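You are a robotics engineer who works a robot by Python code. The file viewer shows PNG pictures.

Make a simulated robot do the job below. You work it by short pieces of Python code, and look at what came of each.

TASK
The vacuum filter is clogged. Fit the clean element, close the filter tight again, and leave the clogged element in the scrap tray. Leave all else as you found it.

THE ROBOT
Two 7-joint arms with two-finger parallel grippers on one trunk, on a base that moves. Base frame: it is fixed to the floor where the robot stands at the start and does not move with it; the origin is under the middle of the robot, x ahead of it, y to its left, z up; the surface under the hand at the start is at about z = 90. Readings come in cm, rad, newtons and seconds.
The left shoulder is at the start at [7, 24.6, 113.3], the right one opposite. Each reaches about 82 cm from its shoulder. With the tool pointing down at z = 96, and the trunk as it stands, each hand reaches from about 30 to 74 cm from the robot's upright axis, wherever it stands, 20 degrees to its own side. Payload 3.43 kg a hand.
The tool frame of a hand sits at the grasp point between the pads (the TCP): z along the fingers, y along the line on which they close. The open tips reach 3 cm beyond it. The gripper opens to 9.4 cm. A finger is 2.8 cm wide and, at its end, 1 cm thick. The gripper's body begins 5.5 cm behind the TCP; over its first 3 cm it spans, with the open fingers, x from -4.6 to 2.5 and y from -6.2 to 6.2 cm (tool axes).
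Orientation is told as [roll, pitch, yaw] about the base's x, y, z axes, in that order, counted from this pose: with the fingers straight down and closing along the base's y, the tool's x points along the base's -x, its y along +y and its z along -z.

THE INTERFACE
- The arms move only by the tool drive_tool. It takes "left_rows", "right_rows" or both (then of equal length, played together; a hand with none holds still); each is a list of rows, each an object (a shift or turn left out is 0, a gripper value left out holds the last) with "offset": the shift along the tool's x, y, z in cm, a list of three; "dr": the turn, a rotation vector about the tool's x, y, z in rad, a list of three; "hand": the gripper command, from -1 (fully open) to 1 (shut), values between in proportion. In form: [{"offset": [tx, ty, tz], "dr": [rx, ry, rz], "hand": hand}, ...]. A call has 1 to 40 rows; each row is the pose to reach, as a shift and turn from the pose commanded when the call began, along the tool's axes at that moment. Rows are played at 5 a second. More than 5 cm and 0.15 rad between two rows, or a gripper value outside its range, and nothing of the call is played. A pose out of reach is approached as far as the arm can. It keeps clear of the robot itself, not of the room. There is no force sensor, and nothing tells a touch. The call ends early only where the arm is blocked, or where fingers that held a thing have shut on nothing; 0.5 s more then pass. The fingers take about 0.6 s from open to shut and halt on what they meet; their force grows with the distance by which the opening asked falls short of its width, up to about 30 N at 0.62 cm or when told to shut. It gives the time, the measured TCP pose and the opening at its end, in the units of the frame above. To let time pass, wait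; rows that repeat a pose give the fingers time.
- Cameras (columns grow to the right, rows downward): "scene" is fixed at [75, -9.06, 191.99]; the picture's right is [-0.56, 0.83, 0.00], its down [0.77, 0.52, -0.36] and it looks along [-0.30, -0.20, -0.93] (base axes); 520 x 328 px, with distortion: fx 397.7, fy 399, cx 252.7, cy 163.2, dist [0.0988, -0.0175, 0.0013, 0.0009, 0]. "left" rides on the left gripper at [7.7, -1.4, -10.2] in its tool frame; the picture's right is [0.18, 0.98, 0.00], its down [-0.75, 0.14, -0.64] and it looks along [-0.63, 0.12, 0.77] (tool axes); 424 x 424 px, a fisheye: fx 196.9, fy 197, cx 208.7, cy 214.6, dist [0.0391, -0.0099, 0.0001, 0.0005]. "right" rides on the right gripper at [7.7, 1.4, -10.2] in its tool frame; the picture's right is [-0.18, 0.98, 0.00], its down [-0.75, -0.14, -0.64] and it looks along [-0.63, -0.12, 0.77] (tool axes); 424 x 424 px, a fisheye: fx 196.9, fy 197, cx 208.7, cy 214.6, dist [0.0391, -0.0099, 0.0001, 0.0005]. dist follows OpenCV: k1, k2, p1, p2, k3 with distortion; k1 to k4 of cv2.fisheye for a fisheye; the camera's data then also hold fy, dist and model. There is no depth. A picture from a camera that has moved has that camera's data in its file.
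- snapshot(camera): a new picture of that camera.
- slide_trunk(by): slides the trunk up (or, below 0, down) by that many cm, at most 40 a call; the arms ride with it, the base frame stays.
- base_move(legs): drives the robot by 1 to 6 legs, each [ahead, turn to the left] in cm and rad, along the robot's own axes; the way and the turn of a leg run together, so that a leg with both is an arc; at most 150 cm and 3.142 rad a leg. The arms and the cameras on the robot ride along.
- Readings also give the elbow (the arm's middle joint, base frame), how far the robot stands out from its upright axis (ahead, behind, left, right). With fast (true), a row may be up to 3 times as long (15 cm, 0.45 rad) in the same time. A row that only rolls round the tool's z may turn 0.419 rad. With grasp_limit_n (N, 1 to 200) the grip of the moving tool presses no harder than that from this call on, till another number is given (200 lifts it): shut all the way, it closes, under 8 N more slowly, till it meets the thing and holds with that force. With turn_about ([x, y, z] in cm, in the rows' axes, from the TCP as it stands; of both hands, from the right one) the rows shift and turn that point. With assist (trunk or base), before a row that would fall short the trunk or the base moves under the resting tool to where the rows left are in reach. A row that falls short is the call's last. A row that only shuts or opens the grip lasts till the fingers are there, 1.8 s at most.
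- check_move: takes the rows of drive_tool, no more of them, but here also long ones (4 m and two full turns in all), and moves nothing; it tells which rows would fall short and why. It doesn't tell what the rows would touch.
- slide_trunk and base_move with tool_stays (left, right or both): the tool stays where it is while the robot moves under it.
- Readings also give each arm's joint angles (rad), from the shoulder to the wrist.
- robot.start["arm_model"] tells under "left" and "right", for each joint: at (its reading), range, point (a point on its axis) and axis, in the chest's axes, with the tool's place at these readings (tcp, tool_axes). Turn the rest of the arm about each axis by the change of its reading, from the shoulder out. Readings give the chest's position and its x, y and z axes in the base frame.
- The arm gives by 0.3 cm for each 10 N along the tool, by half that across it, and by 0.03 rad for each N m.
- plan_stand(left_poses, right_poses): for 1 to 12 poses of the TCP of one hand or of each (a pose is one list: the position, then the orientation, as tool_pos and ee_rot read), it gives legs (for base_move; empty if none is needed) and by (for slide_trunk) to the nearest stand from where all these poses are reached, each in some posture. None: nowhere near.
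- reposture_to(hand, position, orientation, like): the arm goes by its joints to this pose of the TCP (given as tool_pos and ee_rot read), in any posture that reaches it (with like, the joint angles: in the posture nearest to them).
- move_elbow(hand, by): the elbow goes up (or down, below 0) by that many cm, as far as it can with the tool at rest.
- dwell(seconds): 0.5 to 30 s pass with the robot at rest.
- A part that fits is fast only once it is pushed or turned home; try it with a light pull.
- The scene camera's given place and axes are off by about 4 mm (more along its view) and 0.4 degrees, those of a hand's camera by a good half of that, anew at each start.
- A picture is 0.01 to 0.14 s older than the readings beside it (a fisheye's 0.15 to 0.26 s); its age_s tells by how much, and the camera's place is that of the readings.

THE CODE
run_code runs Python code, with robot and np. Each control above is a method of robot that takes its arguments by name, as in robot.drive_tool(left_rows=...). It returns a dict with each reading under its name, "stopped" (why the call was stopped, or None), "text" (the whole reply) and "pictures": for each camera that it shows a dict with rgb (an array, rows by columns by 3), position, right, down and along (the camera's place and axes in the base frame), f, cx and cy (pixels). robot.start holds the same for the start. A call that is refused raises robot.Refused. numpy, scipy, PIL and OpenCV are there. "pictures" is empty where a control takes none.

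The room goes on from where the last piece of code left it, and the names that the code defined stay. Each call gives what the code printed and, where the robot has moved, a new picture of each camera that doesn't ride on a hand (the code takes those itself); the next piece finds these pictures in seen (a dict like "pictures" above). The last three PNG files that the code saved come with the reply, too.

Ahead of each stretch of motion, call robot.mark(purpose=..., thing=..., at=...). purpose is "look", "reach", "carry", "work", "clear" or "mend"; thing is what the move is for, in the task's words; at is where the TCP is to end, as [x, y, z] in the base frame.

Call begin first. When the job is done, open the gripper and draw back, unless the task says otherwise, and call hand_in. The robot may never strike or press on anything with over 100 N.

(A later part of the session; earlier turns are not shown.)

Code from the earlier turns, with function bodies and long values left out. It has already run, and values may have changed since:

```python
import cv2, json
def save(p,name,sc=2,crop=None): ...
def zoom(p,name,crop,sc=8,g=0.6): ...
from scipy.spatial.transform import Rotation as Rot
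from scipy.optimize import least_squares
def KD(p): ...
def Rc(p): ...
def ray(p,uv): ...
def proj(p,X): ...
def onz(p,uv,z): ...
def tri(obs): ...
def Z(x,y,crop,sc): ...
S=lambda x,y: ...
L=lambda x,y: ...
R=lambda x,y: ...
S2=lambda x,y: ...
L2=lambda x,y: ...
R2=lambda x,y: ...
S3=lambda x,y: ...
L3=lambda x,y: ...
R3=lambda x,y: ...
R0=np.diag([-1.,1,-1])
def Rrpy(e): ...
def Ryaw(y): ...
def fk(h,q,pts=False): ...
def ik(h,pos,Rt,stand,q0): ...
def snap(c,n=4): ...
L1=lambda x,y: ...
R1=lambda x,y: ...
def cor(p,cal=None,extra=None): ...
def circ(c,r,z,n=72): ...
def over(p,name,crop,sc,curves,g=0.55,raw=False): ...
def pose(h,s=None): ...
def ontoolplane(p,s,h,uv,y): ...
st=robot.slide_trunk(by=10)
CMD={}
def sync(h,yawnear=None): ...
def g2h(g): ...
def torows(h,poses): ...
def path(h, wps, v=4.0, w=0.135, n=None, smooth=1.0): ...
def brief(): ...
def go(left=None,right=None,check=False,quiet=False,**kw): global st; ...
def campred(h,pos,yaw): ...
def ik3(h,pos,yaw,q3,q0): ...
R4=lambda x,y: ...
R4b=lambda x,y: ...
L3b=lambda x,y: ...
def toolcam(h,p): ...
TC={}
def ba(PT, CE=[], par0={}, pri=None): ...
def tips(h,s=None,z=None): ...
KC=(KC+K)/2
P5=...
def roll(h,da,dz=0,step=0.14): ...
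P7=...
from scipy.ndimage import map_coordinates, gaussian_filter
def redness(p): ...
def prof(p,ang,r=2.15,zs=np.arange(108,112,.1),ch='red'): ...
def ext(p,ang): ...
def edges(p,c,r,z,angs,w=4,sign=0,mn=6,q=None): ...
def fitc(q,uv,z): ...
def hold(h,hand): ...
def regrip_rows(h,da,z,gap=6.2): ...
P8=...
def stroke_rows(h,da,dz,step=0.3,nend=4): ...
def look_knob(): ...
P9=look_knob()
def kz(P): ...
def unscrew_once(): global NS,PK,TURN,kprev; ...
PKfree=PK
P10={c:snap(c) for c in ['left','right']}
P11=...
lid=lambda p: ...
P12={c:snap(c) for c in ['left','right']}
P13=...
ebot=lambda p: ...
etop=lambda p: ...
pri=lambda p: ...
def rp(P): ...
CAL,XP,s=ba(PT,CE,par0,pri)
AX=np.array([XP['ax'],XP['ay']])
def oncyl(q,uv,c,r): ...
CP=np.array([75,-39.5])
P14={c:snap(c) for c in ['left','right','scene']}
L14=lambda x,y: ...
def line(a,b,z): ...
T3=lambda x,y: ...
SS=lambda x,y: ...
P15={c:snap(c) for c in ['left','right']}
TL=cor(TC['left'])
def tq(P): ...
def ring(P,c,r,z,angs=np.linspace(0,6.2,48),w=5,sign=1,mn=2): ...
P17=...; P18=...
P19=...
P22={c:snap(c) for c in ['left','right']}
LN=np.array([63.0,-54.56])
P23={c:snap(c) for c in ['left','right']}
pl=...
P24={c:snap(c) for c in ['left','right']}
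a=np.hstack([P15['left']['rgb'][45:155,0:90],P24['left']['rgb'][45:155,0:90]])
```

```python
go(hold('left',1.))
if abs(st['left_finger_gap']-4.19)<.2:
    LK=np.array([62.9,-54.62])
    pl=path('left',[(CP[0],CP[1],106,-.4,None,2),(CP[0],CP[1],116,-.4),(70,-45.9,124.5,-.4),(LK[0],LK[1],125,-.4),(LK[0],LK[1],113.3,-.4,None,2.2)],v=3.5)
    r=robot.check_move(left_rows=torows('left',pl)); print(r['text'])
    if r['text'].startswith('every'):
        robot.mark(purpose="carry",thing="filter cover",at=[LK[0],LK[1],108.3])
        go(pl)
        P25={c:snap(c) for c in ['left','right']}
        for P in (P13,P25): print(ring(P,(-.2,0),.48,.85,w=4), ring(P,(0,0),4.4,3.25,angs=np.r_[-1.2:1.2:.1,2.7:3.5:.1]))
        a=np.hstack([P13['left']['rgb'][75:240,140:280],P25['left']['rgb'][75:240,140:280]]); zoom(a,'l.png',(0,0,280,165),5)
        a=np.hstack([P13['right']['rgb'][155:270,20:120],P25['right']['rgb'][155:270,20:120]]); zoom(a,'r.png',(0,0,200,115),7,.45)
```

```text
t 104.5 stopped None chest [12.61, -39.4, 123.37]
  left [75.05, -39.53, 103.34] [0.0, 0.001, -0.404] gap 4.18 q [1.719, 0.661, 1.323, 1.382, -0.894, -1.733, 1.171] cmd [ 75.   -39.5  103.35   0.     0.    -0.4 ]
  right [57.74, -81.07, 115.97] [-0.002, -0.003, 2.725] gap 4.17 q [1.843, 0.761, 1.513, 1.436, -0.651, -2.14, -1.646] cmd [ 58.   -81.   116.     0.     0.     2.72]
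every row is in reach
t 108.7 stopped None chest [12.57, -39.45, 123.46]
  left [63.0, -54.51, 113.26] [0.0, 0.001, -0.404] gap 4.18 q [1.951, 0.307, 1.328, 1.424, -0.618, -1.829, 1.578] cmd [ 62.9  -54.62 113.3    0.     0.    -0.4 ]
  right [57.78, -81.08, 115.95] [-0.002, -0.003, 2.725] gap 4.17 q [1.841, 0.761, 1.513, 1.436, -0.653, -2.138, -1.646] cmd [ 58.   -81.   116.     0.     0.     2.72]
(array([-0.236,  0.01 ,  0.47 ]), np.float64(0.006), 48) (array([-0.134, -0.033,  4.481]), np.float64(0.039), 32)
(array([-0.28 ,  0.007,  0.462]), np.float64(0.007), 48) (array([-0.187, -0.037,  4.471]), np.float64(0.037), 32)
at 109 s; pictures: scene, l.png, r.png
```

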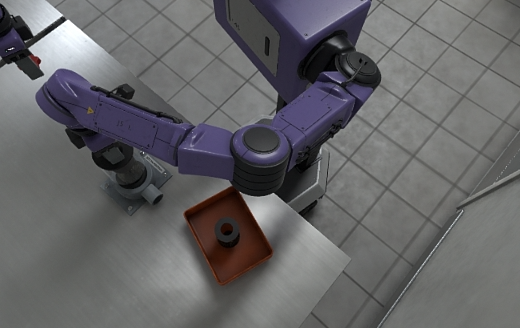

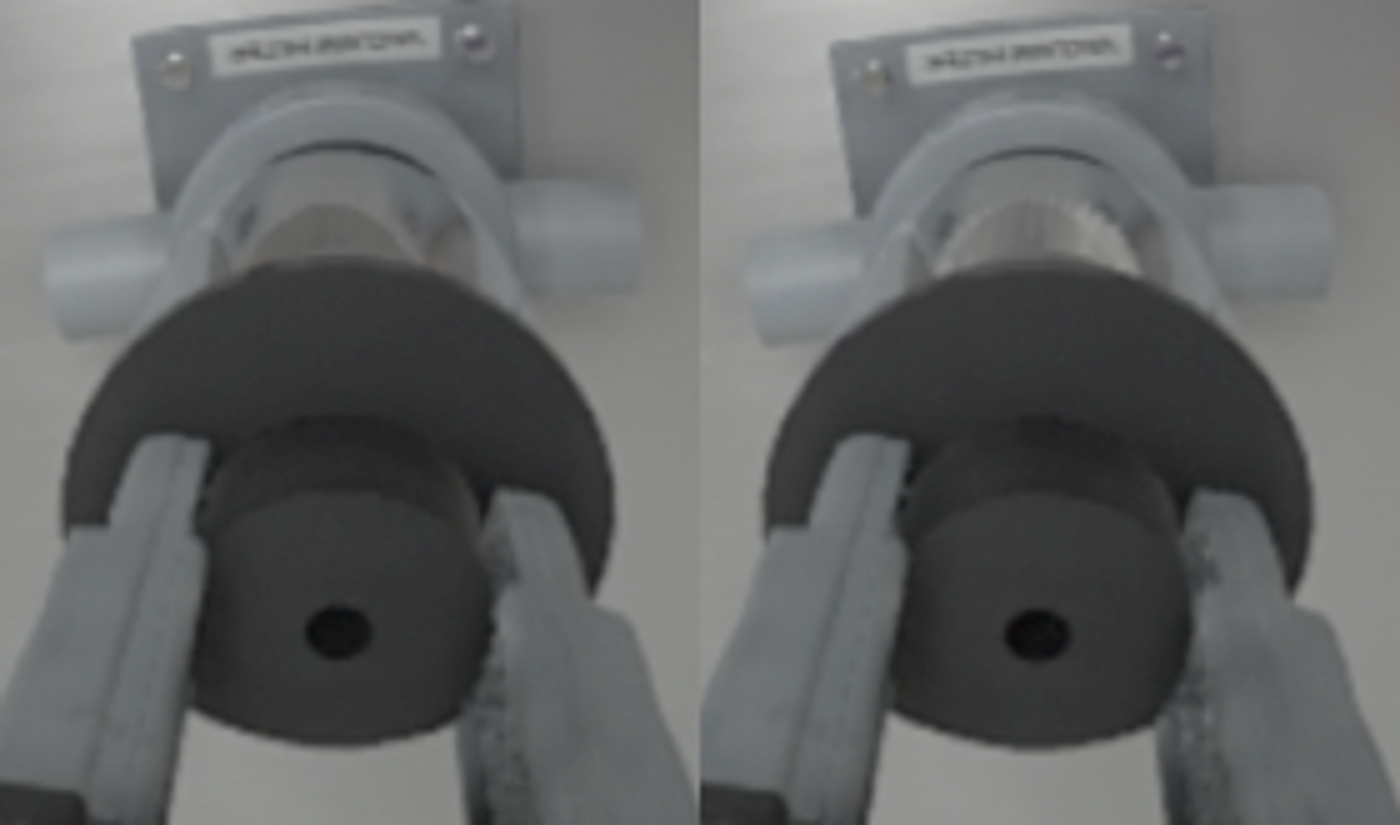

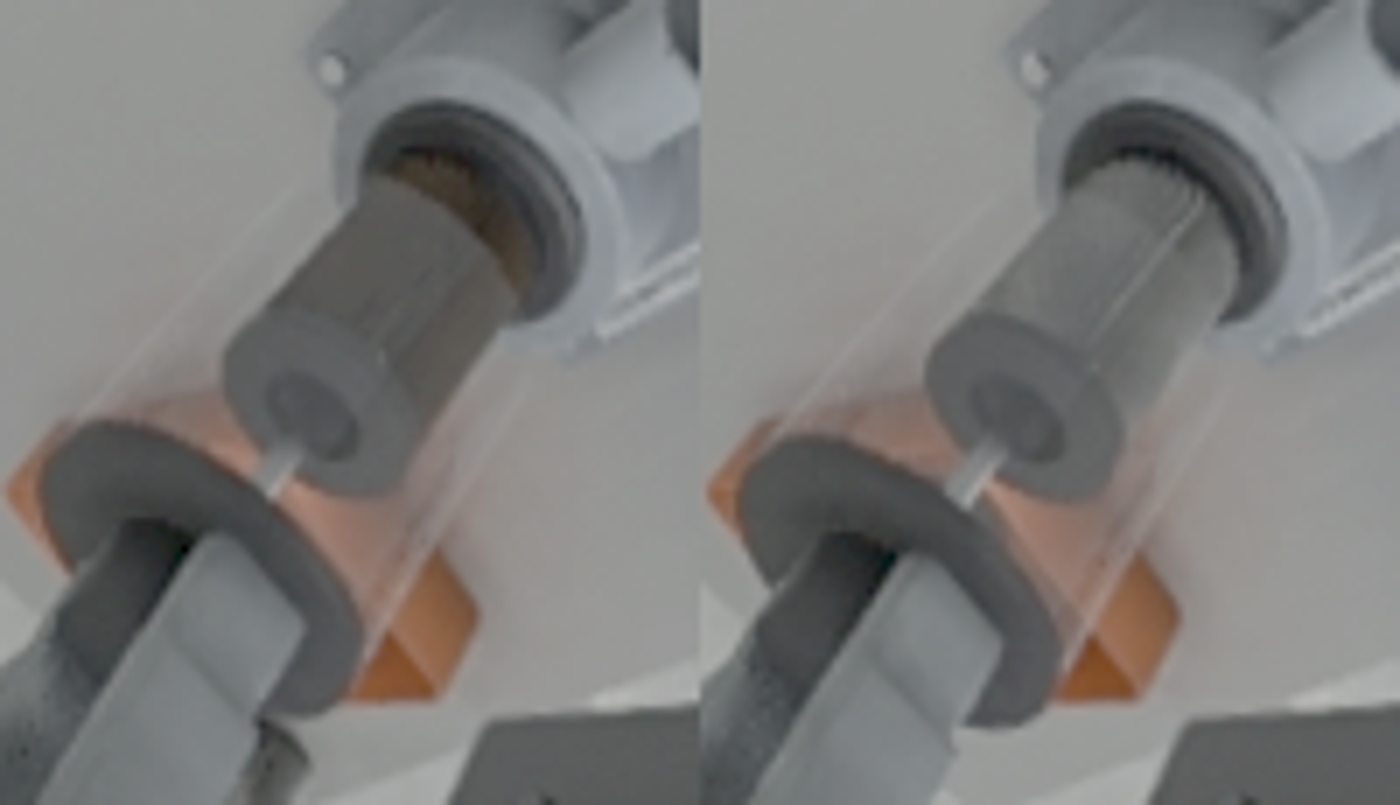

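```python
def labelpos(P,zt):
    # rectified patch of the plate in tool coordinates
    xs=np.arange(4,8.5,.02); ys=np.arange(-7,4,.02); Xg,Yg=np.meshgrid(xs,ys,indexing='ij')
    u=proj(TL,np.c_[Xg.ravel(),Yg.ravel(),np.full(Xg.size,zt-90.4)])
    im=map_coordinates(P['left']['rgb'][...,0].astype(float),[u[:,1],u[:,0]],order=3).reshape(Xg.shape); return im.astype(np.float32)
ref=labelpos(P12,108.25)
for n,P,zt in (('13',P13,113.27),('25',P25,113.26),('17',P17,103.67),('23',P23,103.55)):
    im=labelpos(P,zt); m=cv2.matchTemplate(im,ref[40:-40,40:-40],cv2.TM_CCOEFF_NORMED); i=np.unravel_index(m.argmax(),m.shape); print(n,(np.array(i)-40)*.02,m.max())
for n,P,z in (('12',P12,105.05),('13',P13,110.07),('25',P25,110.06)):
    q=rp(P)
    uv=edges(q,AX,4.4,z-.1,np.radians(np.r_[-5:35:4,140:185:4]),w=3,sign=1,mn=1,q=q)
    uv2=edges(q,AX,4.4,z-.45,np.radians(np.r_[-160:-20:4]),w=3,sign=1,mn=1.5,q=q)
    print(n,fitc(q,uv,z-.1),fitc(q,uv2,z-.45))
```

```text
13 [0.1  0.02] 0.98595494
25 [-0.18 -0.08] 0.98338467
17 [-0.04 -0.04] 0.9889688
23 [-0.04 -0.04] 0.9849819
12 (array([ 63.027, -54.491,   4.427]), np.float64(0.009), 22) (array([ 63.055, -54.921,   4.317]), np.float64(0.022), 34)
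13 (array([ 63.099, -54.791,   4.638]), np.float64(0.068), 19) (array([ 63.066, -54.808,   4.411]), np.float64(0.018), 35)
25 (array([ 62.923, -53.802,   4.58 ]), np.float64(0.051), 20) (array([ 62.929, -54.281,   4.423]), np.float64(0.027), 33)
at 109 s; pictures: none, as the robot has not moved
```

```python
LK=np.array([62.99,-54.75])
robot.mark(purpose="work",thing="filter cover",at=[LK[0],LK[1],108.3])
go(np.array([[LK[0],LK[1],z,0,0,-.4,1] for z in (113.1,112.7,112.2,111.7,111.3)]))
P26={c:snap(c) for c in ['left','right']}
f=ring(P26,(-.2,0),.48,.85,w=4); print(f)
if st['left_tool_pos'][2]<111.5 and abs(f[0][0]+.28)<.12:
    go(np.array([[LK[0],LK[1],z,0,0,-.4,1] for z in (110.8,110.3,109.8)]))
    P26={c:snap(c) for c in ['left','right']}
a=np.hstack([P12['left']['rgb'][75:240,140:280],P26['left']['rgb'][75:240,140:280]]); zoom(a,'l.png',(0,0,280,165),5)
a=np.hstack([P12['right']['rgb'][155:270,20:120],P26['right']['rgb'][155:270,20:120]]); zoom(a,'r.png',(0,0,200,115),7,.45)
```

```text
t 110.1 stopped None chest [12.36, -39.26, 123.48]
  left [63.07, -54.77, 112.41] [-0.001, -0.006, -0.404] gap 4.18 q [1.937, 0.297, 1.314, 1.417, -0.648, -1.796, 1.56] cmd [ 62.99 -54.75 111.3    0.     0.    -0.4 ]
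  right [57.56, -80.96, 116.07] [-0.001, 0.002, 2.724] gap 4.17 q [1.84, 0.763, 1.513, 1.438, -0.654, -2.136, -1.646] cmd [ 58.   -81.   116.     0.     0.     2.72]
(array([-0.279,  0.006,  0.465]), np.float64(0.008), 48)
at 110 s; pictures: scene, l.png, r.png
```

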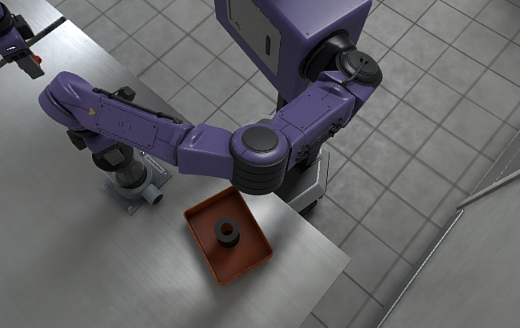

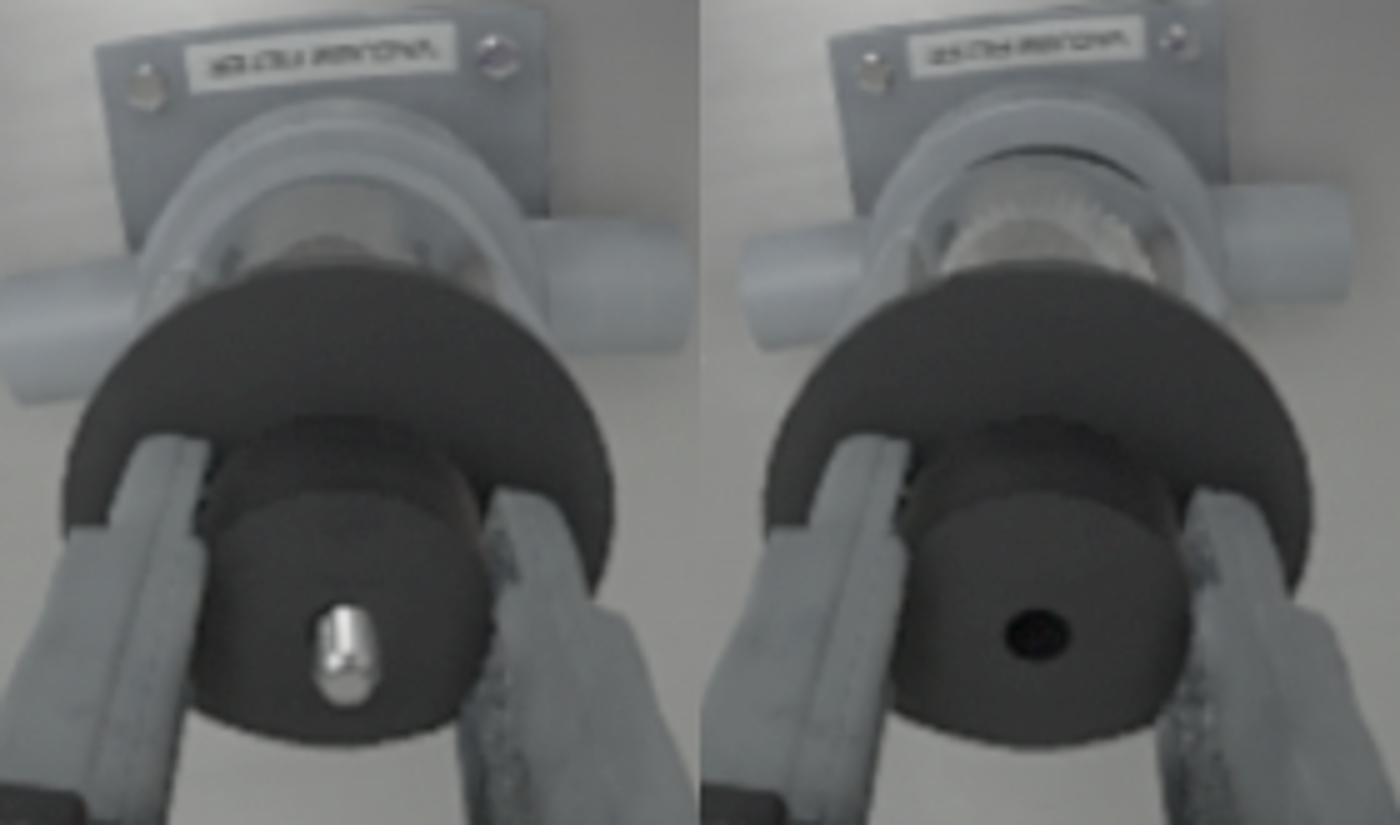

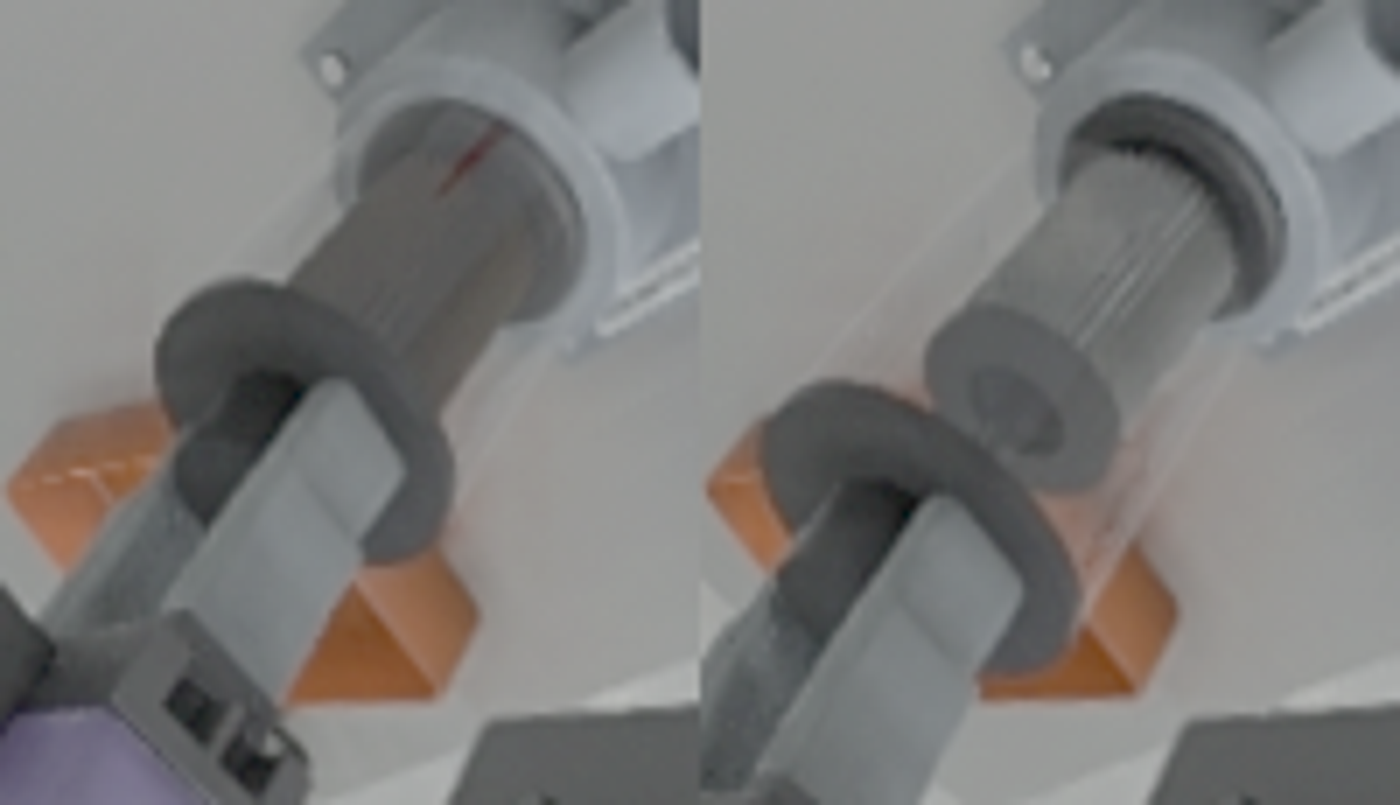

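```python
def wcam(P,pos=None,rot=None):
    s_=P['left']['st']; t=np.array(s_['left_tool_pos'] if pos is None else pos,float); Rm=Rrpy(s_['left_ee_rot'] if rot is None else rot)
    q=dict(TL); q['position']=t+Rm@TL['position']
    for k in('right','down','along'): q[k]=Rm@TL[k]
    q['rgb']=P['left']['rgb']; return q
def meanrot(P):
    # average the two independent orientation readings (tool and camera)
    s_=P['left']['st']; Rm=Rc(P['left']).T@Rc(TC['left']); e=Rot.from_matrix(Rm@R0).as_euler('xyz')
    t=P['left']['position']-Rm@TC['left']['position']
    return (t+np.array(s_['left_tool_pos']))/2,(e+np.array(s_['left_ee_rot']))/2,t,e
ex_=XP['cfl'][:2]-XP['cnl'][:2]; ex_/=np.linalg.norm(ex_); ey_=np.array([-ex_[1],ex_[0]])
A_,B_=np.meshgrid(np.arange(-1.25,1.26,.05),np.arange(-4,4.01,.05),indexing='ij')
G=np.c_[XP['lab'][:2]+A_.reshape(-1,1)*ex_+B_.reshape(-1,1)*ey_,np.full(A_.size,90.4)]
def samp(im,q,X):
    u=proj(q,X); v=map_coordinates(im,[u[:,1],u[:,0]],order=1); return (v-v.mean())/v.std()
def gray(P,sg=.9): return gaussian_filter(P['left']['rgb'][...,0].astype(float),sg)
t12,e12,_,_=meanrot(P12); REF=samp(gray(P12),wcam(P12,t12,e12),G)
def loc(P,verbose=True):
    t,e,t2,e2=meanrot(P); im=gray(P)
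    s_=least_squares(lambda d:samp(im,wcam(P,t+[d[0],d[1],0],e),G)-REF,[0.01,0.01],diff_step=None,x_scale=.1)
    tt=t+[*s_.x,0]
    if verbose: print('  read',P['left']['st']['left_tool_pos'],t2,e2,'-> vis',tt)
    return tt,e
def hole(P,tt,e,hx):
    return tt+Rrpy(e)@np.array([hx,0.01,3.7])
for n,P,uv in (('11',P11,Z(458,470,(130,90),6)),('12',P12,Z(444,557,(120,100),5)),('18',P18,Z(438,597,(120,100),5)),('22',P22,Z(1046-700,618,(140,95),5))):
    tt,e=loc(P); print(n,'rod',onz(wcam(P,tt,e),uv,108.62))
for n,P,hx in (('12',P12,-.236),('13',P13,-.236),('25',P25,-.28),('26',P26,-.28)):
    tt,e=loc(P); print(n,'hole',hole(P,tt,e,hx))
a=np.hstack([P12['left']['rgb'][188:222,193:223],P13['left']['rgb'][188:222,193:223],P26['left']['rgb'][188:222,193:223]]); zoom(a,'l.png',(0,0,90,34),16,.4)
```

```text
read [63.23, -54.68, 113.92] [ 63.236 -54.623 113.924] [ 0.003 -0.001 -0.396] -> vis [ 63.116 -54.396 113.922]
11 rod [ 62.971 -54.504 108.62 ]
  read [62.95, -54.63, 108.2] [ 63.038 -54.631 108.393] [ 0.003 -0.001 -0.394] -> vis [ 62.994 -54.63  108.296]
12 rod [ 63.162 -54.619 108.62 ]
  read [63.02, -54.5, 107.76] [ 62.873 -54.504 107.689] [-0.002  0.001 -0.396] -> vis [ 62.904 -54.497 107.724]
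18 rod [ 63.241 -54.6   108.62 ]
  read [63.01, -54.5, 107.41] [ 62.949 -54.704 107.383] [-0.006 -0.003 -0.4  ] -> vis [ 63.025 -54.596 107.397]
22 rod [ 63.037 -54.522 108.62 ]
  read [62.95, -54.63, 108.2] [ 63.038 -54.631 108.393] [ 0.003 -0.001 -0.394] -> vis [ 62.994 -54.63  108.296]
12 hole [ 63.222 -54.702 104.597]
  read [63.18, -54.75, 113.27] [ 63.1   -54.81  113.277] [ 0.004 -0.    -0.396] -> vis [ 63.095 -54.744 113.273]
13 hole [ 63.318 -54.812 109.573]
  read [63.0, -54.51, 113.26] [ 62.94  -54.487 113.277] [ 0.     0.    -0.401] -> vis [ 62.892 -54.48  113.269]
25 hole [ 63.151 -54.58  109.568]
  read [63.07, -54.77, 112.41] [ 62.937 -54.741 112.343] [ 0.    -0.008 -0.403] -> vis [ 62.969 -54.68  112.377]
26 hole [ 63.254 -54.792 108.679]
at 110 s; pictures: l.png
```

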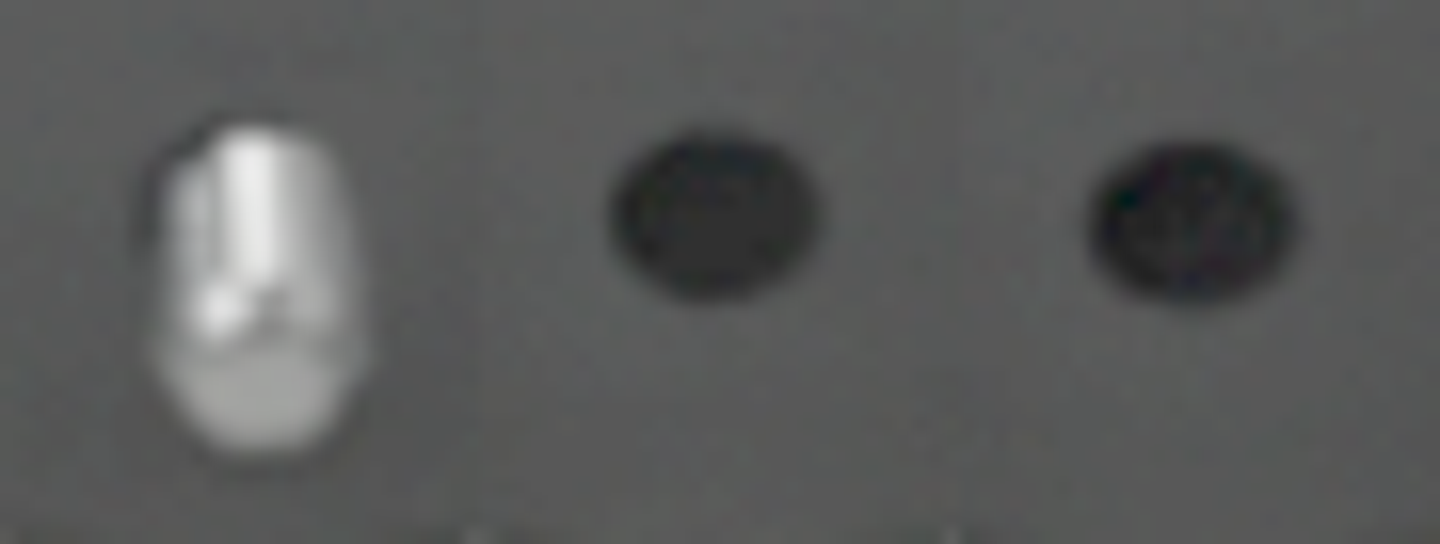

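```python
robot.mark(purpose="mend",thing="filter cover",at=[62.9,-54.58,112.8])
go(np.array([[LK[0],LK[1],112.5,0,0,-.4,1],[62.9,-54.58,112.8,0,0,-.4,1]]))
P27={c:snap(c) for c in ['left','right']}
f=ring(P27,(-.2,0),.48,.85,w=4); print(f)
tt,e=loc(P27); print('hole',hole(P27,tt,e,f[0][0]))
```

```text
t 111.0 stopped None chest [12.59, -39.36, 123.29]
  left [62.92, -54.55, 112.84] [-0.002, 0.001, -0.404] gap 4.18 q [1.957, 0.304, 1.307, 1.426, -0.62, -1.803, 1.562] cmd [ 62.9  -54.58 112.8    0.     0.    -0.4 ]
  right [57.73, -81.06, 116.03] [-0.001, 0.0, 2.724] gap 4.17 q [1.841, 0.761, 1.513, 1.436, -0.651, -2.14, -1.646] cmd [ 58.   -81.   116.     0.     0.     2.72]
(array([-0.277,  0.005,  0.464]), np.float64(0.008), 48)
  read [62.92, -54.55, 112.84] [ 62.781 -54.56  112.873] [ 0.001  0.002 -0.403] -> vis [ 62.997 -54.564 112.857]
hole [ 63.249 -54.663 109.156]
at 111 s; pictures: scene
```

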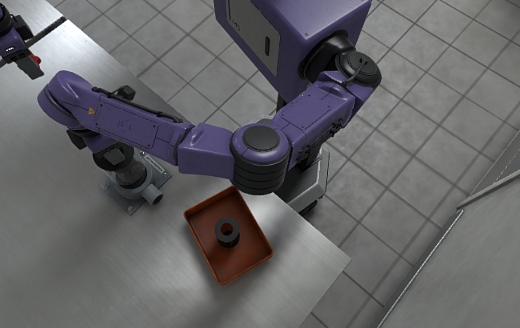

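```python
def lidR(P,z):
    q=rp(P); g=edges(q,AX,3.9,94.9,np.radians(np.r_[-190:10:5]),w=2.5,sign=1,mn=3,q=q)
    def cen(uv,z,r):
        W=np.array([onz(q,u,z) for u in uv]); return least_squares(lambda x:np.hypot(W[:,0]-x[0],W[:,1]-x[1])-r,AX,loss='soft_l1',f_scale=.03).x
    c0=cen(g,94.9,3.89)
    qq=dict(q); qq['rgb']=np.repeat(q['rgb'][...,:1],3,2)
    uv=edges(qq,AX,4.4,z,np.radians(np.r_[-172:-120:3,-55:-3:3]),w=3.5,sign=1,mn=2,q=qq)
    c=cen(uv,z,4.4); return c,c0,c-c0
for n,P,z in (('11',P11,104.62),('12',P12,104.62),('13',P13,109.6),('25',P25,109.6),('26',P26,108.68),('27',P27,109.15)): print(n,lidR(P,z))
for n,P in (('14',P14),('15',P15),('24',P24),('19',P19)):
    q=rp(P); im=P['right']['rgb'][...,2].astype(float); xs=np.arange(62.2,63.9,.01); out=[]
    for z in (107,107.3,107.6):
        u=proj(q,np.c_[xs,np.full(len(xs),AX[1]),np.full(len(xs),z)]); v=np.minimum(map_coordinates(im,[u[:,1],u[:,0]],order=1),55)-20; v=np.clip(v,0,None); out.append((xs*v).sum()/v.sum())
    print(n,np.round(out,3))
```

```text
11 (array([ 63.05 , -54.798]), array([ 63.044, -54.75 ]), array([ 0.006, -0.048]))
12 (array([ 63.042, -54.819]), array([ 63.024, -54.651]), array([ 0.018, -0.167]))
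13 (array([ 63.082, -54.79 ]), array([ 63.018, -54.603]), array([ 0.064, -0.186]))
25 (array([ 62.94 , -54.283]), array([ 62.962, -54.643]), array([-0.023,  0.36 ]))
26 (array([ 63.231, -55.087]), array([ 63.126, -54.802]), array([ 0.105, -0.285]))
27 (array([ 63.03 , -54.842]), array([ 62.974, -54.636]), array([ 0.056, -0.206]))
14 [62.965 62.962 62.994]
15 [62.978 62.979 62.991]
24 [62.973 62.963 63.007]
19 [63.082 63.073 63.092]
at 111 s; pictures: none, as the robot has not moved
```

```python
LK=np.array([62.83,-54.55])
robot.mark(purpose="work",thing="filter cover",at=[LK[0],LK[1],108.3])
go(np.array([[LK[0],LK[1],z,0,0,-.4,1] for z in (112.6,112.2,111.8)]))
P28={c:snap(c) for c in ['left','right']}
f=ring(P28,(-.2,0),.48,.85,w=4); print(f)
tt,e=loc(P28); print('hole',hole(P28,tt,e,f[0][0]))
if tt[2]<112.0:
    go(np.array([[LK[0],LK[1],z,0,0,-.4,1] for z in (111.2,110.5,109.8,109.2,108.7,108.3,108.0)]))
    P28={c:snap(c) for c in ['left','right']}
a=np.hstack([P12['left']['rgb'][75:240,140:280],P28['left']['rgb'][75:240,140:280]]); zoom(a,'l.png',(0,0,280,165),5)
a=np.hstack([P12['right']['rgb'][155:270,20:120],P28['right']['rgb'][155:270,20:120]]); zoom(a,'r.png',(0,0,200,115),7,.45)
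```

```text
t 112.0 stopped None chest [12.67, -39.5, 123.38]
  left [62.96, -54.51, 111.79] [0.0, 0.001, -0.404] gap 4.18 q [1.929, 0.307, 1.318, 1.435, -0.653, -1.794, 1.569] cmd [ 62.83 -54.55 111.8    0.     0.    -0.4 ]
  right [57.87, -80.89, 116.02] [-0.001, -0.003, 2.725] gap 4.17 q [1.843, 0.761, 1.513, 1.436, -0.651, -2.14, -1.646] cmd [ 58.   -81.   116.     0.     0.     2.72]
(array([-0.277,  0.008,  0.461]), np.float64(0.007), 48)
  read [62.96, -54.51, 111.79] [ 62.998 -54.507 111.726] [ 0.002  0.002 -0.403] -> vis [ 62.855 -54.534 111.758]
hole [ 63.109 -54.628 108.058]
t 113.8 stopped None chest [12.61, -39.44, 123.26]
  left [62.95, -54.43, 108.27] [-0.002, 0.001, -0.404] gap 4.18 q [1.866, 0.312, 1.304, 1.454, -0.737, -1.728, 1.553] cmd [ 62.83 -54.55 108.     0.     0.    -0.4 ]
  right [57.76, -81.12, 116.03] [-0.001, -0.001, 2.725] gap 4.17 q [1.843, 0.761, 1.513, 1.436, -0.651, -2.14, -1.646] cmd [ 58.   -81.   116.     0.     0.     2.72]
at 114 s; pictures: scene, l.png, r.png
```

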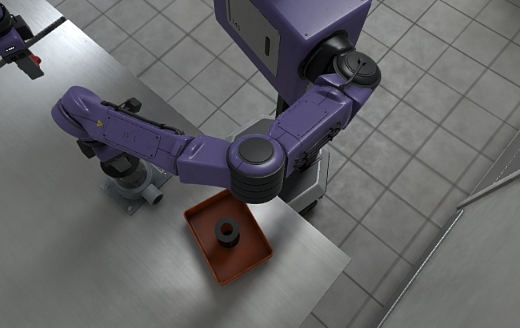

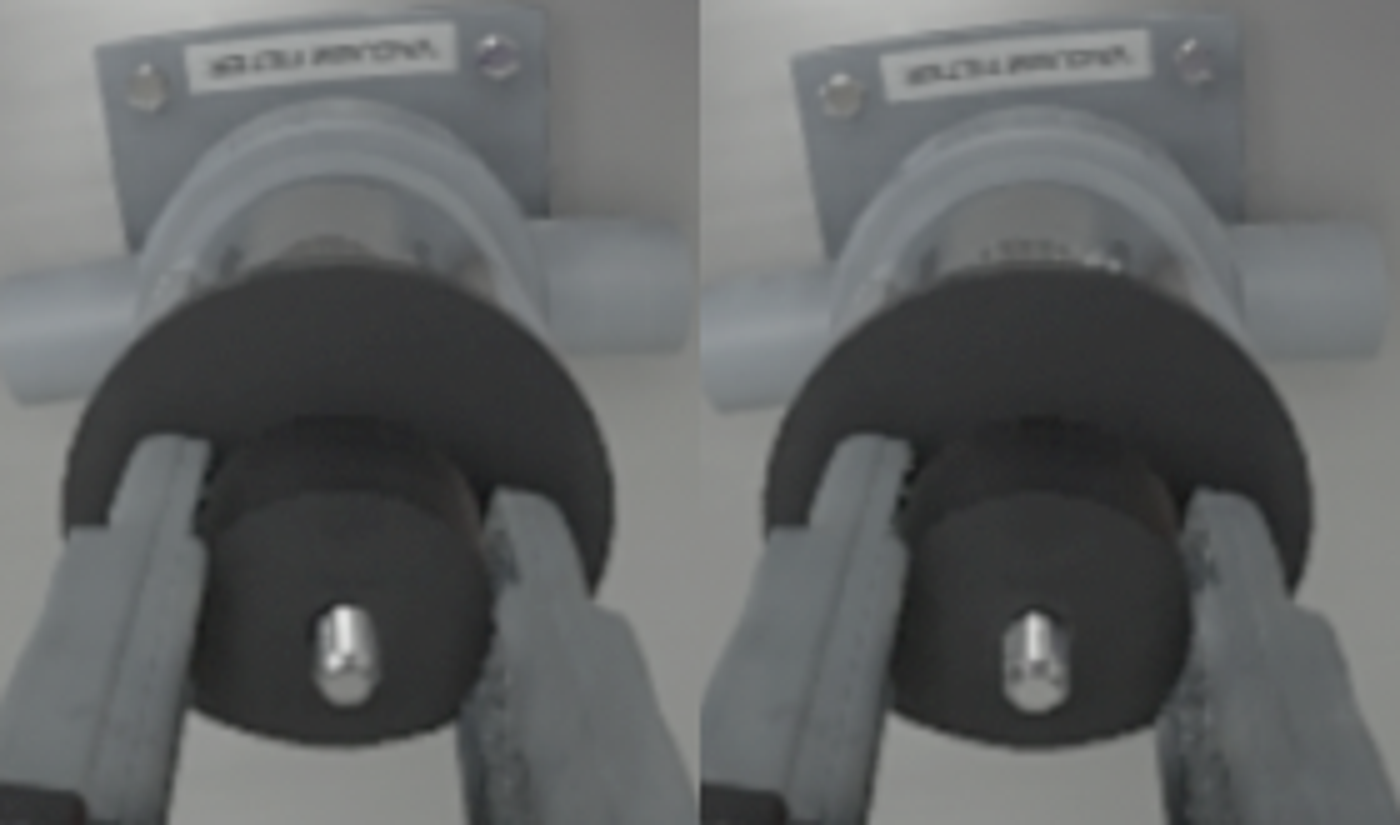

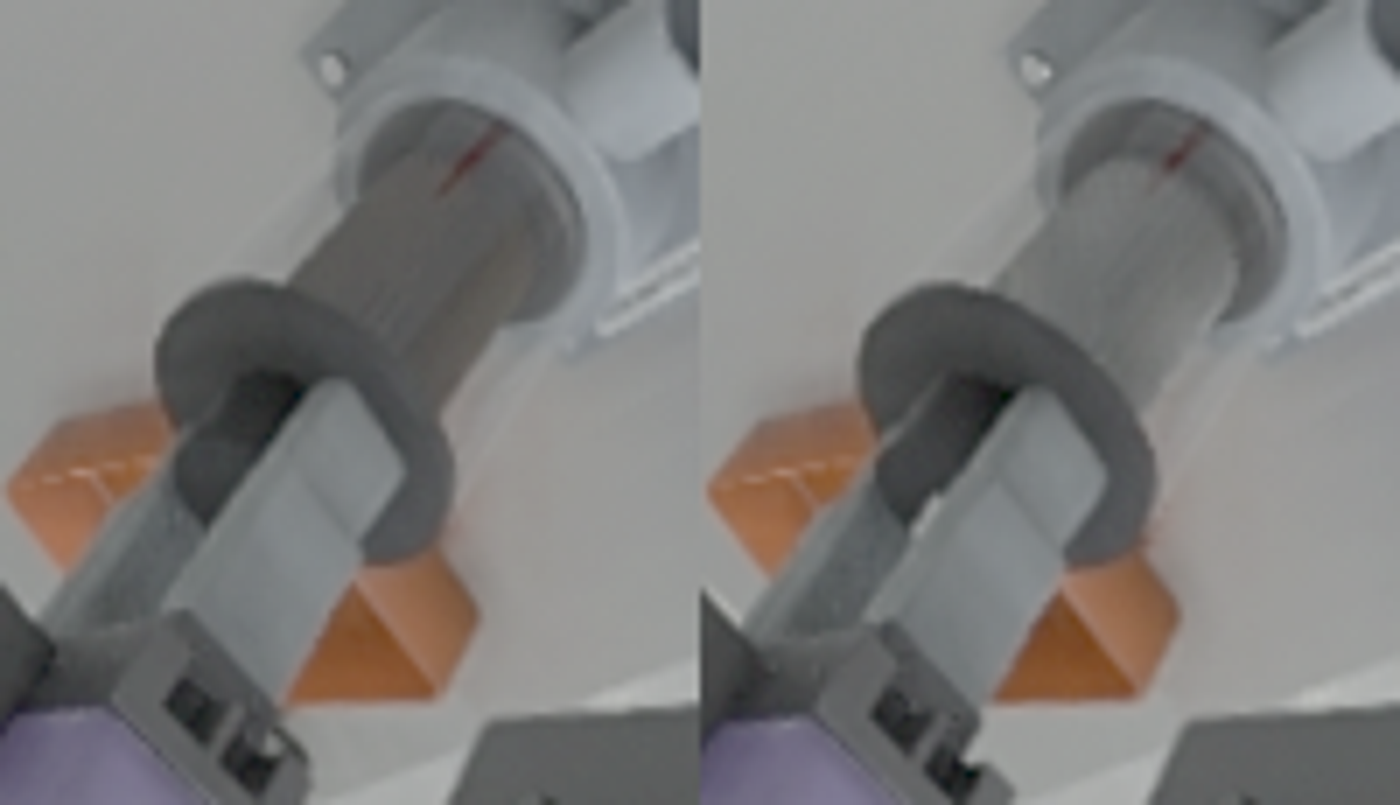

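```python
robot.mark(purpose="clear",thing="filter cover",at=[56,-24,117])
go(np.array([[LK[0],LK[1],108.25,0,0,-.4,g2h(7)],[LK[0],LK[1],108.6,0,0,-.4,g2h(7.5)],[LK[0],LK[1],110.5,0,0,-.4,g2h(8.5)],[LK[0],LK[1],113.5,0,0,-.4,-1]]),quiet=True)
P29={c:snap(c) for c in ['left','right']}
print(lidR(P11,104.62),lidR(P29,104.62))
pl=path('left',[(62.3,-51,115.5,-.4),(56,-24,117,-.4)],n=12)
pr=path('right',[(KC[0],KC[1],115.5,3.56)],v=3,n=len(pl))
robot.mark(purpose="carry",thing="filter knob",at=[KC[0],KC[1],111.3])
go(pl,pr)
P30={c:snap(c) for c in ['left','right']}
a=np.hstack([P10['right']['rgb'][90:230,140:280],P30['right']['rgb'][90:230,140:280]]); zoom(a,'r.png',(0,0,280,140),5)
a=np.hstack([P10['left']['rgb'][200:285,10:85],P30['left']['rgb'][200:285,10:85]]); zoom(a,'l.png',(0,0,150,85),9)
TRc=cor(TC['right'])
def ringR(P,c,r,z,angs=np.r_[-2:2:.08],w=4,sign=1,mn=2):
    q=dict(TRc); q['rgb']=P['right']['rgb']
    for ww in (w,2):
        uv=edges(q,c,r,z,angs,w=ww,sign=sign,mn=mn,q=TRc); f=fitc(TRc,uv,z); c=f[0][:2]; r=f[0][2]
    return f
for P,z in ((P7,111.02),(P9,111.12),(PKfree,111.82),(P10,115.6),(P30,115.55)): print(ringR(P,(0,0),4.42,z-105.03))
```

```text
(array([ 63.05 , -54.798]), array([ 63.044, -54.75 ]), array([ 0.006, -0.048])) (array([ 63.   , -54.771]), array([ 63.029, -54.702]), array([-0.029, -0.07 ]))
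t 118.0 stopped None chest [12.57, -39.47, 123.33]
  left [56.14, -24.04, 116.92] [-0.004, 0.001, -0.404] gap 9.38 q [2.339, 1.403, 1.203, 2.279, -0.419, -2.238, 1.632] cmd [ 56.  -24.  117.    0.    0.   -0.4]
  right [63.21, -54.6, 115.51] [-0.001, -0.001, -2.721] gap 4.17 q [1.763, 0.134, 1.642, 1.227, -0.682, -2.14, -2.054] cmd [ 63.09  -54.669 115.5     0.      0.      3.56 ]
(array([ 0.037, -0.037,  4.426]), np.float64(0.014), 46)
(array([ 0.002, -0.021,  4.414]), np.float64(0.014), 46)
(array([ 0.033, -0.061,  4.413]), np.float64(0.015), 46)
(array([-0.071, -0.017,  4.442]), np.float64(0.016), 45)
(array([-0.12 , -0.129,  4.415]), np.float64(0.014), 46)
at 118 s; pictures: scene, r.png, l.png
```

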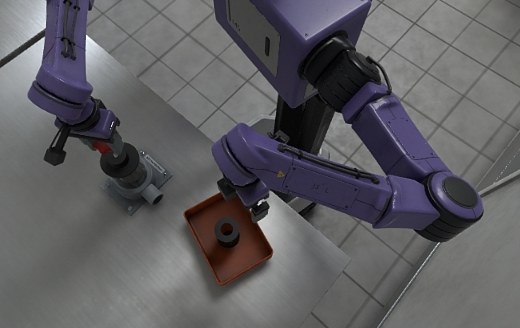

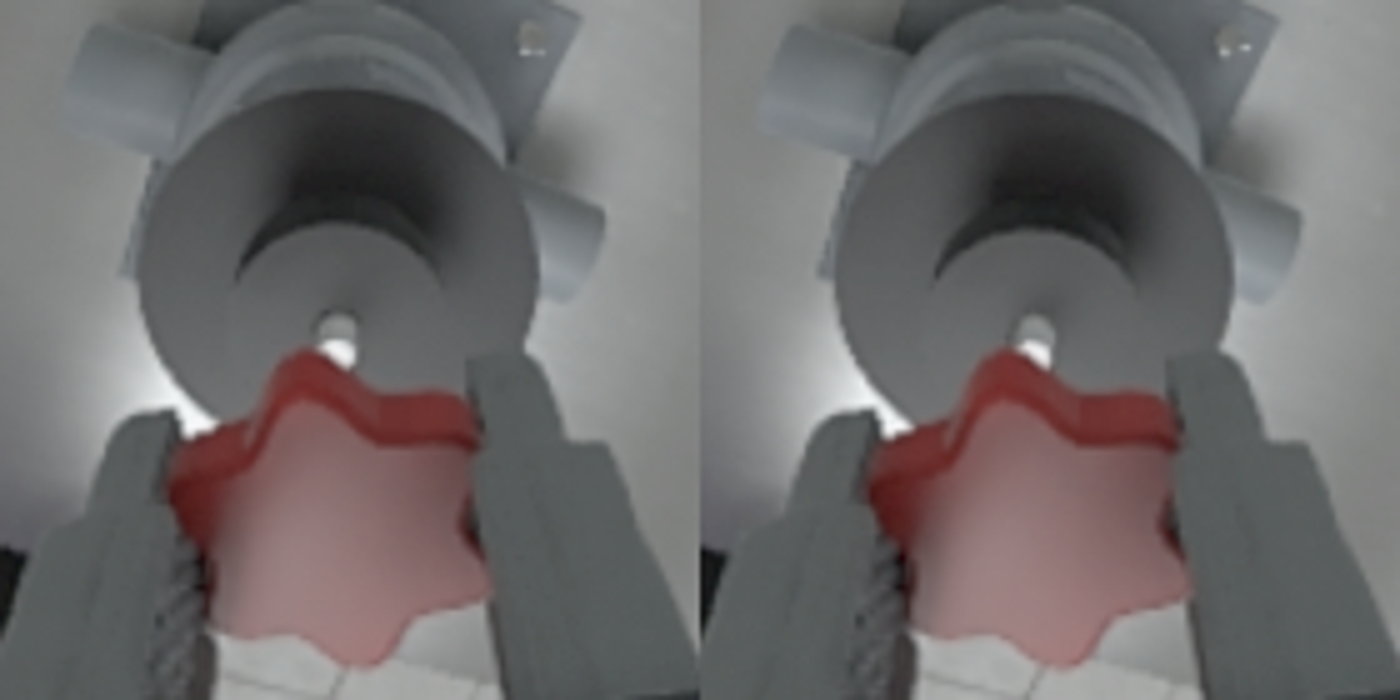

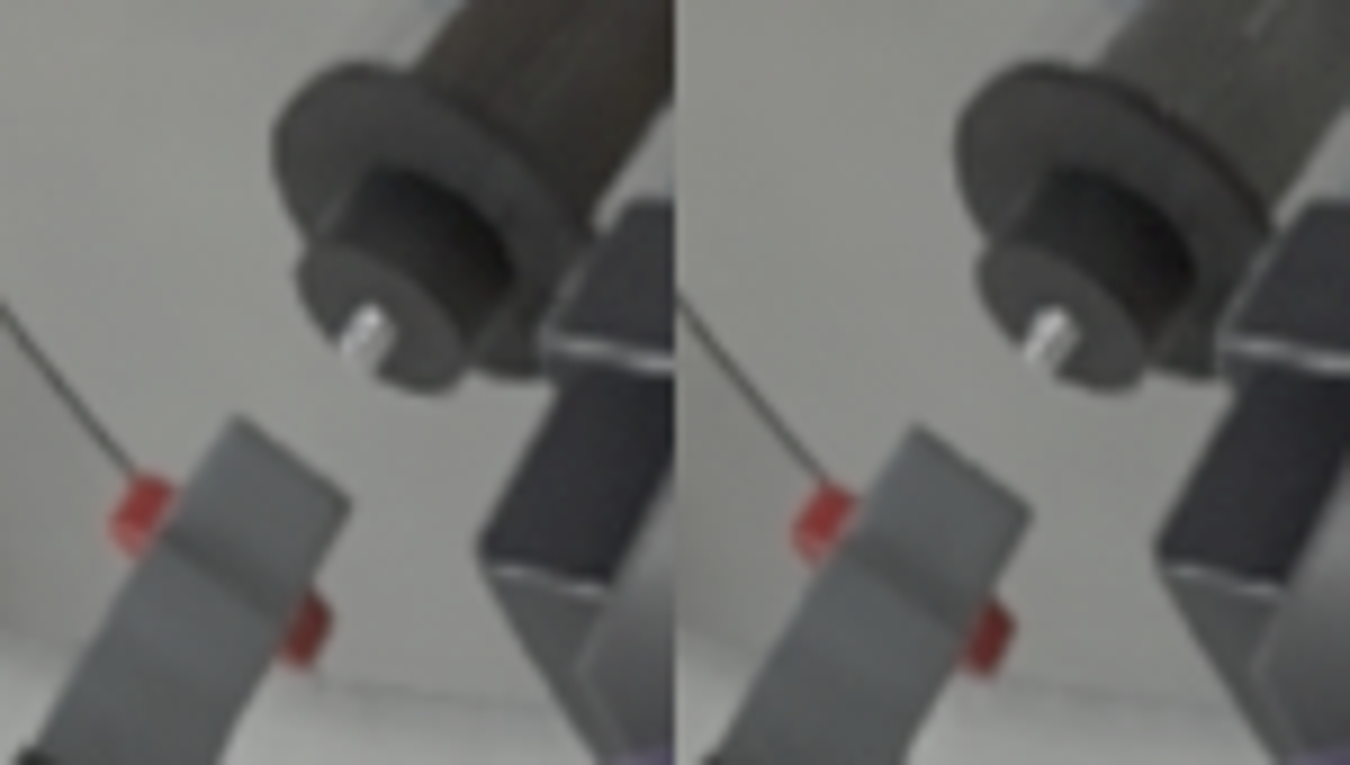

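```python
KN=KC[:2]+[-.1,.03]
go(None,path('right',[(KN[0],KN[1],112.4,3.56)],v=1.5,smooth=.6))
P31={c:snap(c) for c in ['left','right']}
for z in (112.3,112.4,112.5): print(z,ringR(P31,(0,0),4.42,z-105.03))
a=np.hstack([PKfree['right']['rgb'][90:230,140:280],P31['right']['rgb'][90:230,140:280]]); zoom(a,'r.png',(0,0,280,140),5)
a=np.hstack([PKfree['left']['rgb'][200:285,10:85],P31['left']['rgb'][200:285,10:85]]); zoom(a,'l.png',(0,0,150,85),9)
```

```text
t 119.4 stopped None chest [12.68, -39.36, 123.31]
  left [56.13, -23.99, 116.89] [-0.002, 0.001, -0.404] gap 9.38 q [2.337, 1.405, 1.203, 2.279, -0.422, -2.238, 1.632] cmd [ 56.  -24.  117.    0.    0.   -0.4]
  right [63.17, -54.55, 112.43] [-0.001, -0.001, -2.722] gap 4.17 q [1.688, 0.15, 1.651, 1.272, -0.77, -2.1, -2.058] cmd [ 62.99  -54.639 112.4     0.      0.      3.56 ]
112.3 (array([0.114, 0.001, 4.364]), np.float64(0.018), 46)
112.4 (array([ 0.069, -0.009,  4.391]), np.float64(0.016), 46)
112.5 (array([ 0.025, -0.018,  4.417]), np.float64(0.016), 46)
at 119 s; pictures: scene, r.png, l.png
```

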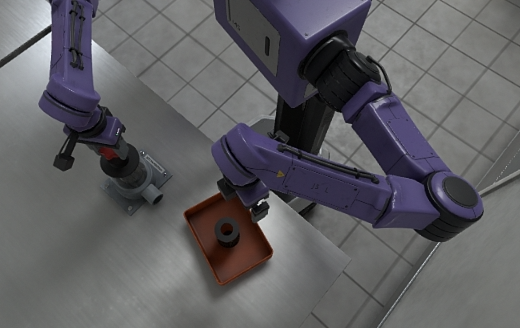

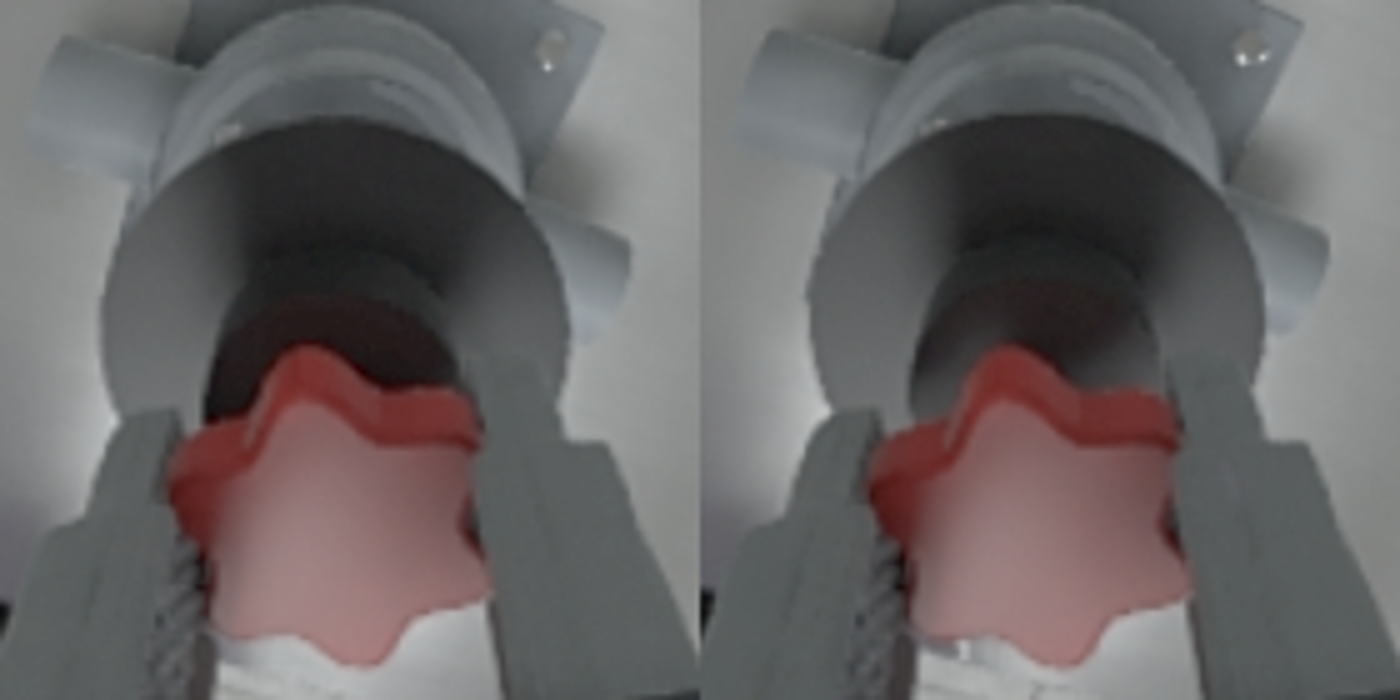

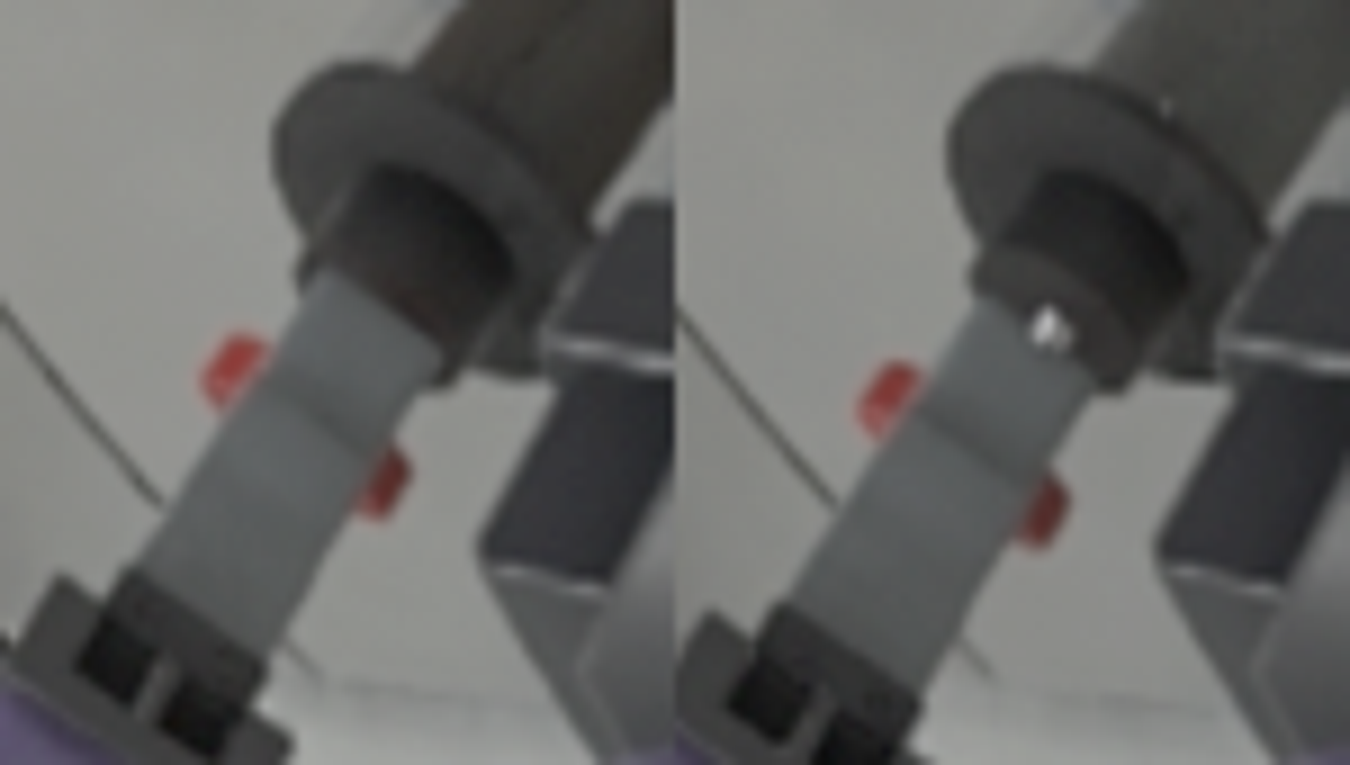

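```python
robot.mark(purpose="work",thing="filter knob",at=[KN[0],KN[1],111.2])
go(None,np.array([[KN[0]+.02,KN[1]-.01,z,0,0,3.56,1] for z in (112.0,111.6,111.3,111.1)]))
P32={c:snap(c) for c in ['left','right']}
def zvis(P):
    f=ringR(P,(0,0),4.42,6.2); return 105.03+6.2+(4.415-f[0][2])/.265, f[0]
print('start',zvis(P5),'7',zvis(P7),'8',zvis(P8),'9',zvis(P9),'now',zvis(P32))
if zvis(P32)[0]<111.6:
    pr=roll('right',-5*np.pi/3,-.08); n=len(pr)
    pr[:,:2]+=(KC[:2]-[.03,0]-CMD['right'][:2])*np.minimum(1,np.arange(1,n+1)/15)[:,None]
    go(None,pr)
    P33={c:snap(c) for c in ['left','right']}
    print(zvis(P33))
    a=np.hstack([P5['right']['rgb'][100:240,140:280],P33['right']['rgb'][100:240,140:280]]); zoom(a,'r.png',(0,0,280,140),5)
    a=np.hstack([P5['left']['rgb'][200:285,10:85],P33['left']['rgb'][200:285,10:85]]); zoom(a,'l.png',(0,0,150,85),9)
```

```text
t 120.5 stopped None chest [12.66, -39.31, 123.33]
  left [56.23, -23.83, 116.93] [-0.002, 0.001, -0.404] gap 9.38 q [2.337, 1.405, 1.201, 2.279, -0.422, -2.236, 1.63] cmd [ 56.  -24.  117.    0.    0.   -0.4]
  right [63.05, -54.66, 111.41] [0.001, -0.001, -2.721] gap 4.17 q [1.67, 0.152, 1.642, 1.278, -0.796, -2.077, -2.07] cmd [ 63.01  -54.649 111.1     0.      0.      3.56 ]
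start (np.float64(110.89252874751493), array([-0.061, -0.044,  4.504])) 7 (np.float64(110.97309339812172), array([-0.06 , -0.057,  4.483])) 8 (np.float64(111.12054009793826), array([-0.072,  0.004,  4.444])) 9 (np.float64(111.12413203740793), array([-0.046, -0.031,  4.443])) now (np.float64(111.3461245439673), array([ 0.017, -0.034,  4.384]))
t 128.5 stopped None chest [12.7, -39.32, 123.28]
  left [56.22, -23.82, 116.94] [-0.002, 0.001, -0.404] gap 9.38 q [2.339, 1.403, 1.203, 2.278, -0.417, -2.241, 1.634] cmd [ 56.  -24.  117.    0.    0.   -0.4]
  right [63.12, -54.56, 111.29] [0.001, -0.003, -1.674] gap 4.17 q [2.391, -0.222, 0.579, 1.279, 0.106, -1.335, 2.395] cmd [ 63.06  -54.669 111.02    0.      0.     -1.676]
(np.float64(111.28250383540053), array([ 0.041, -0.076,  4.401]))
at 128 s; pictures: scene, r.png, l.png
```

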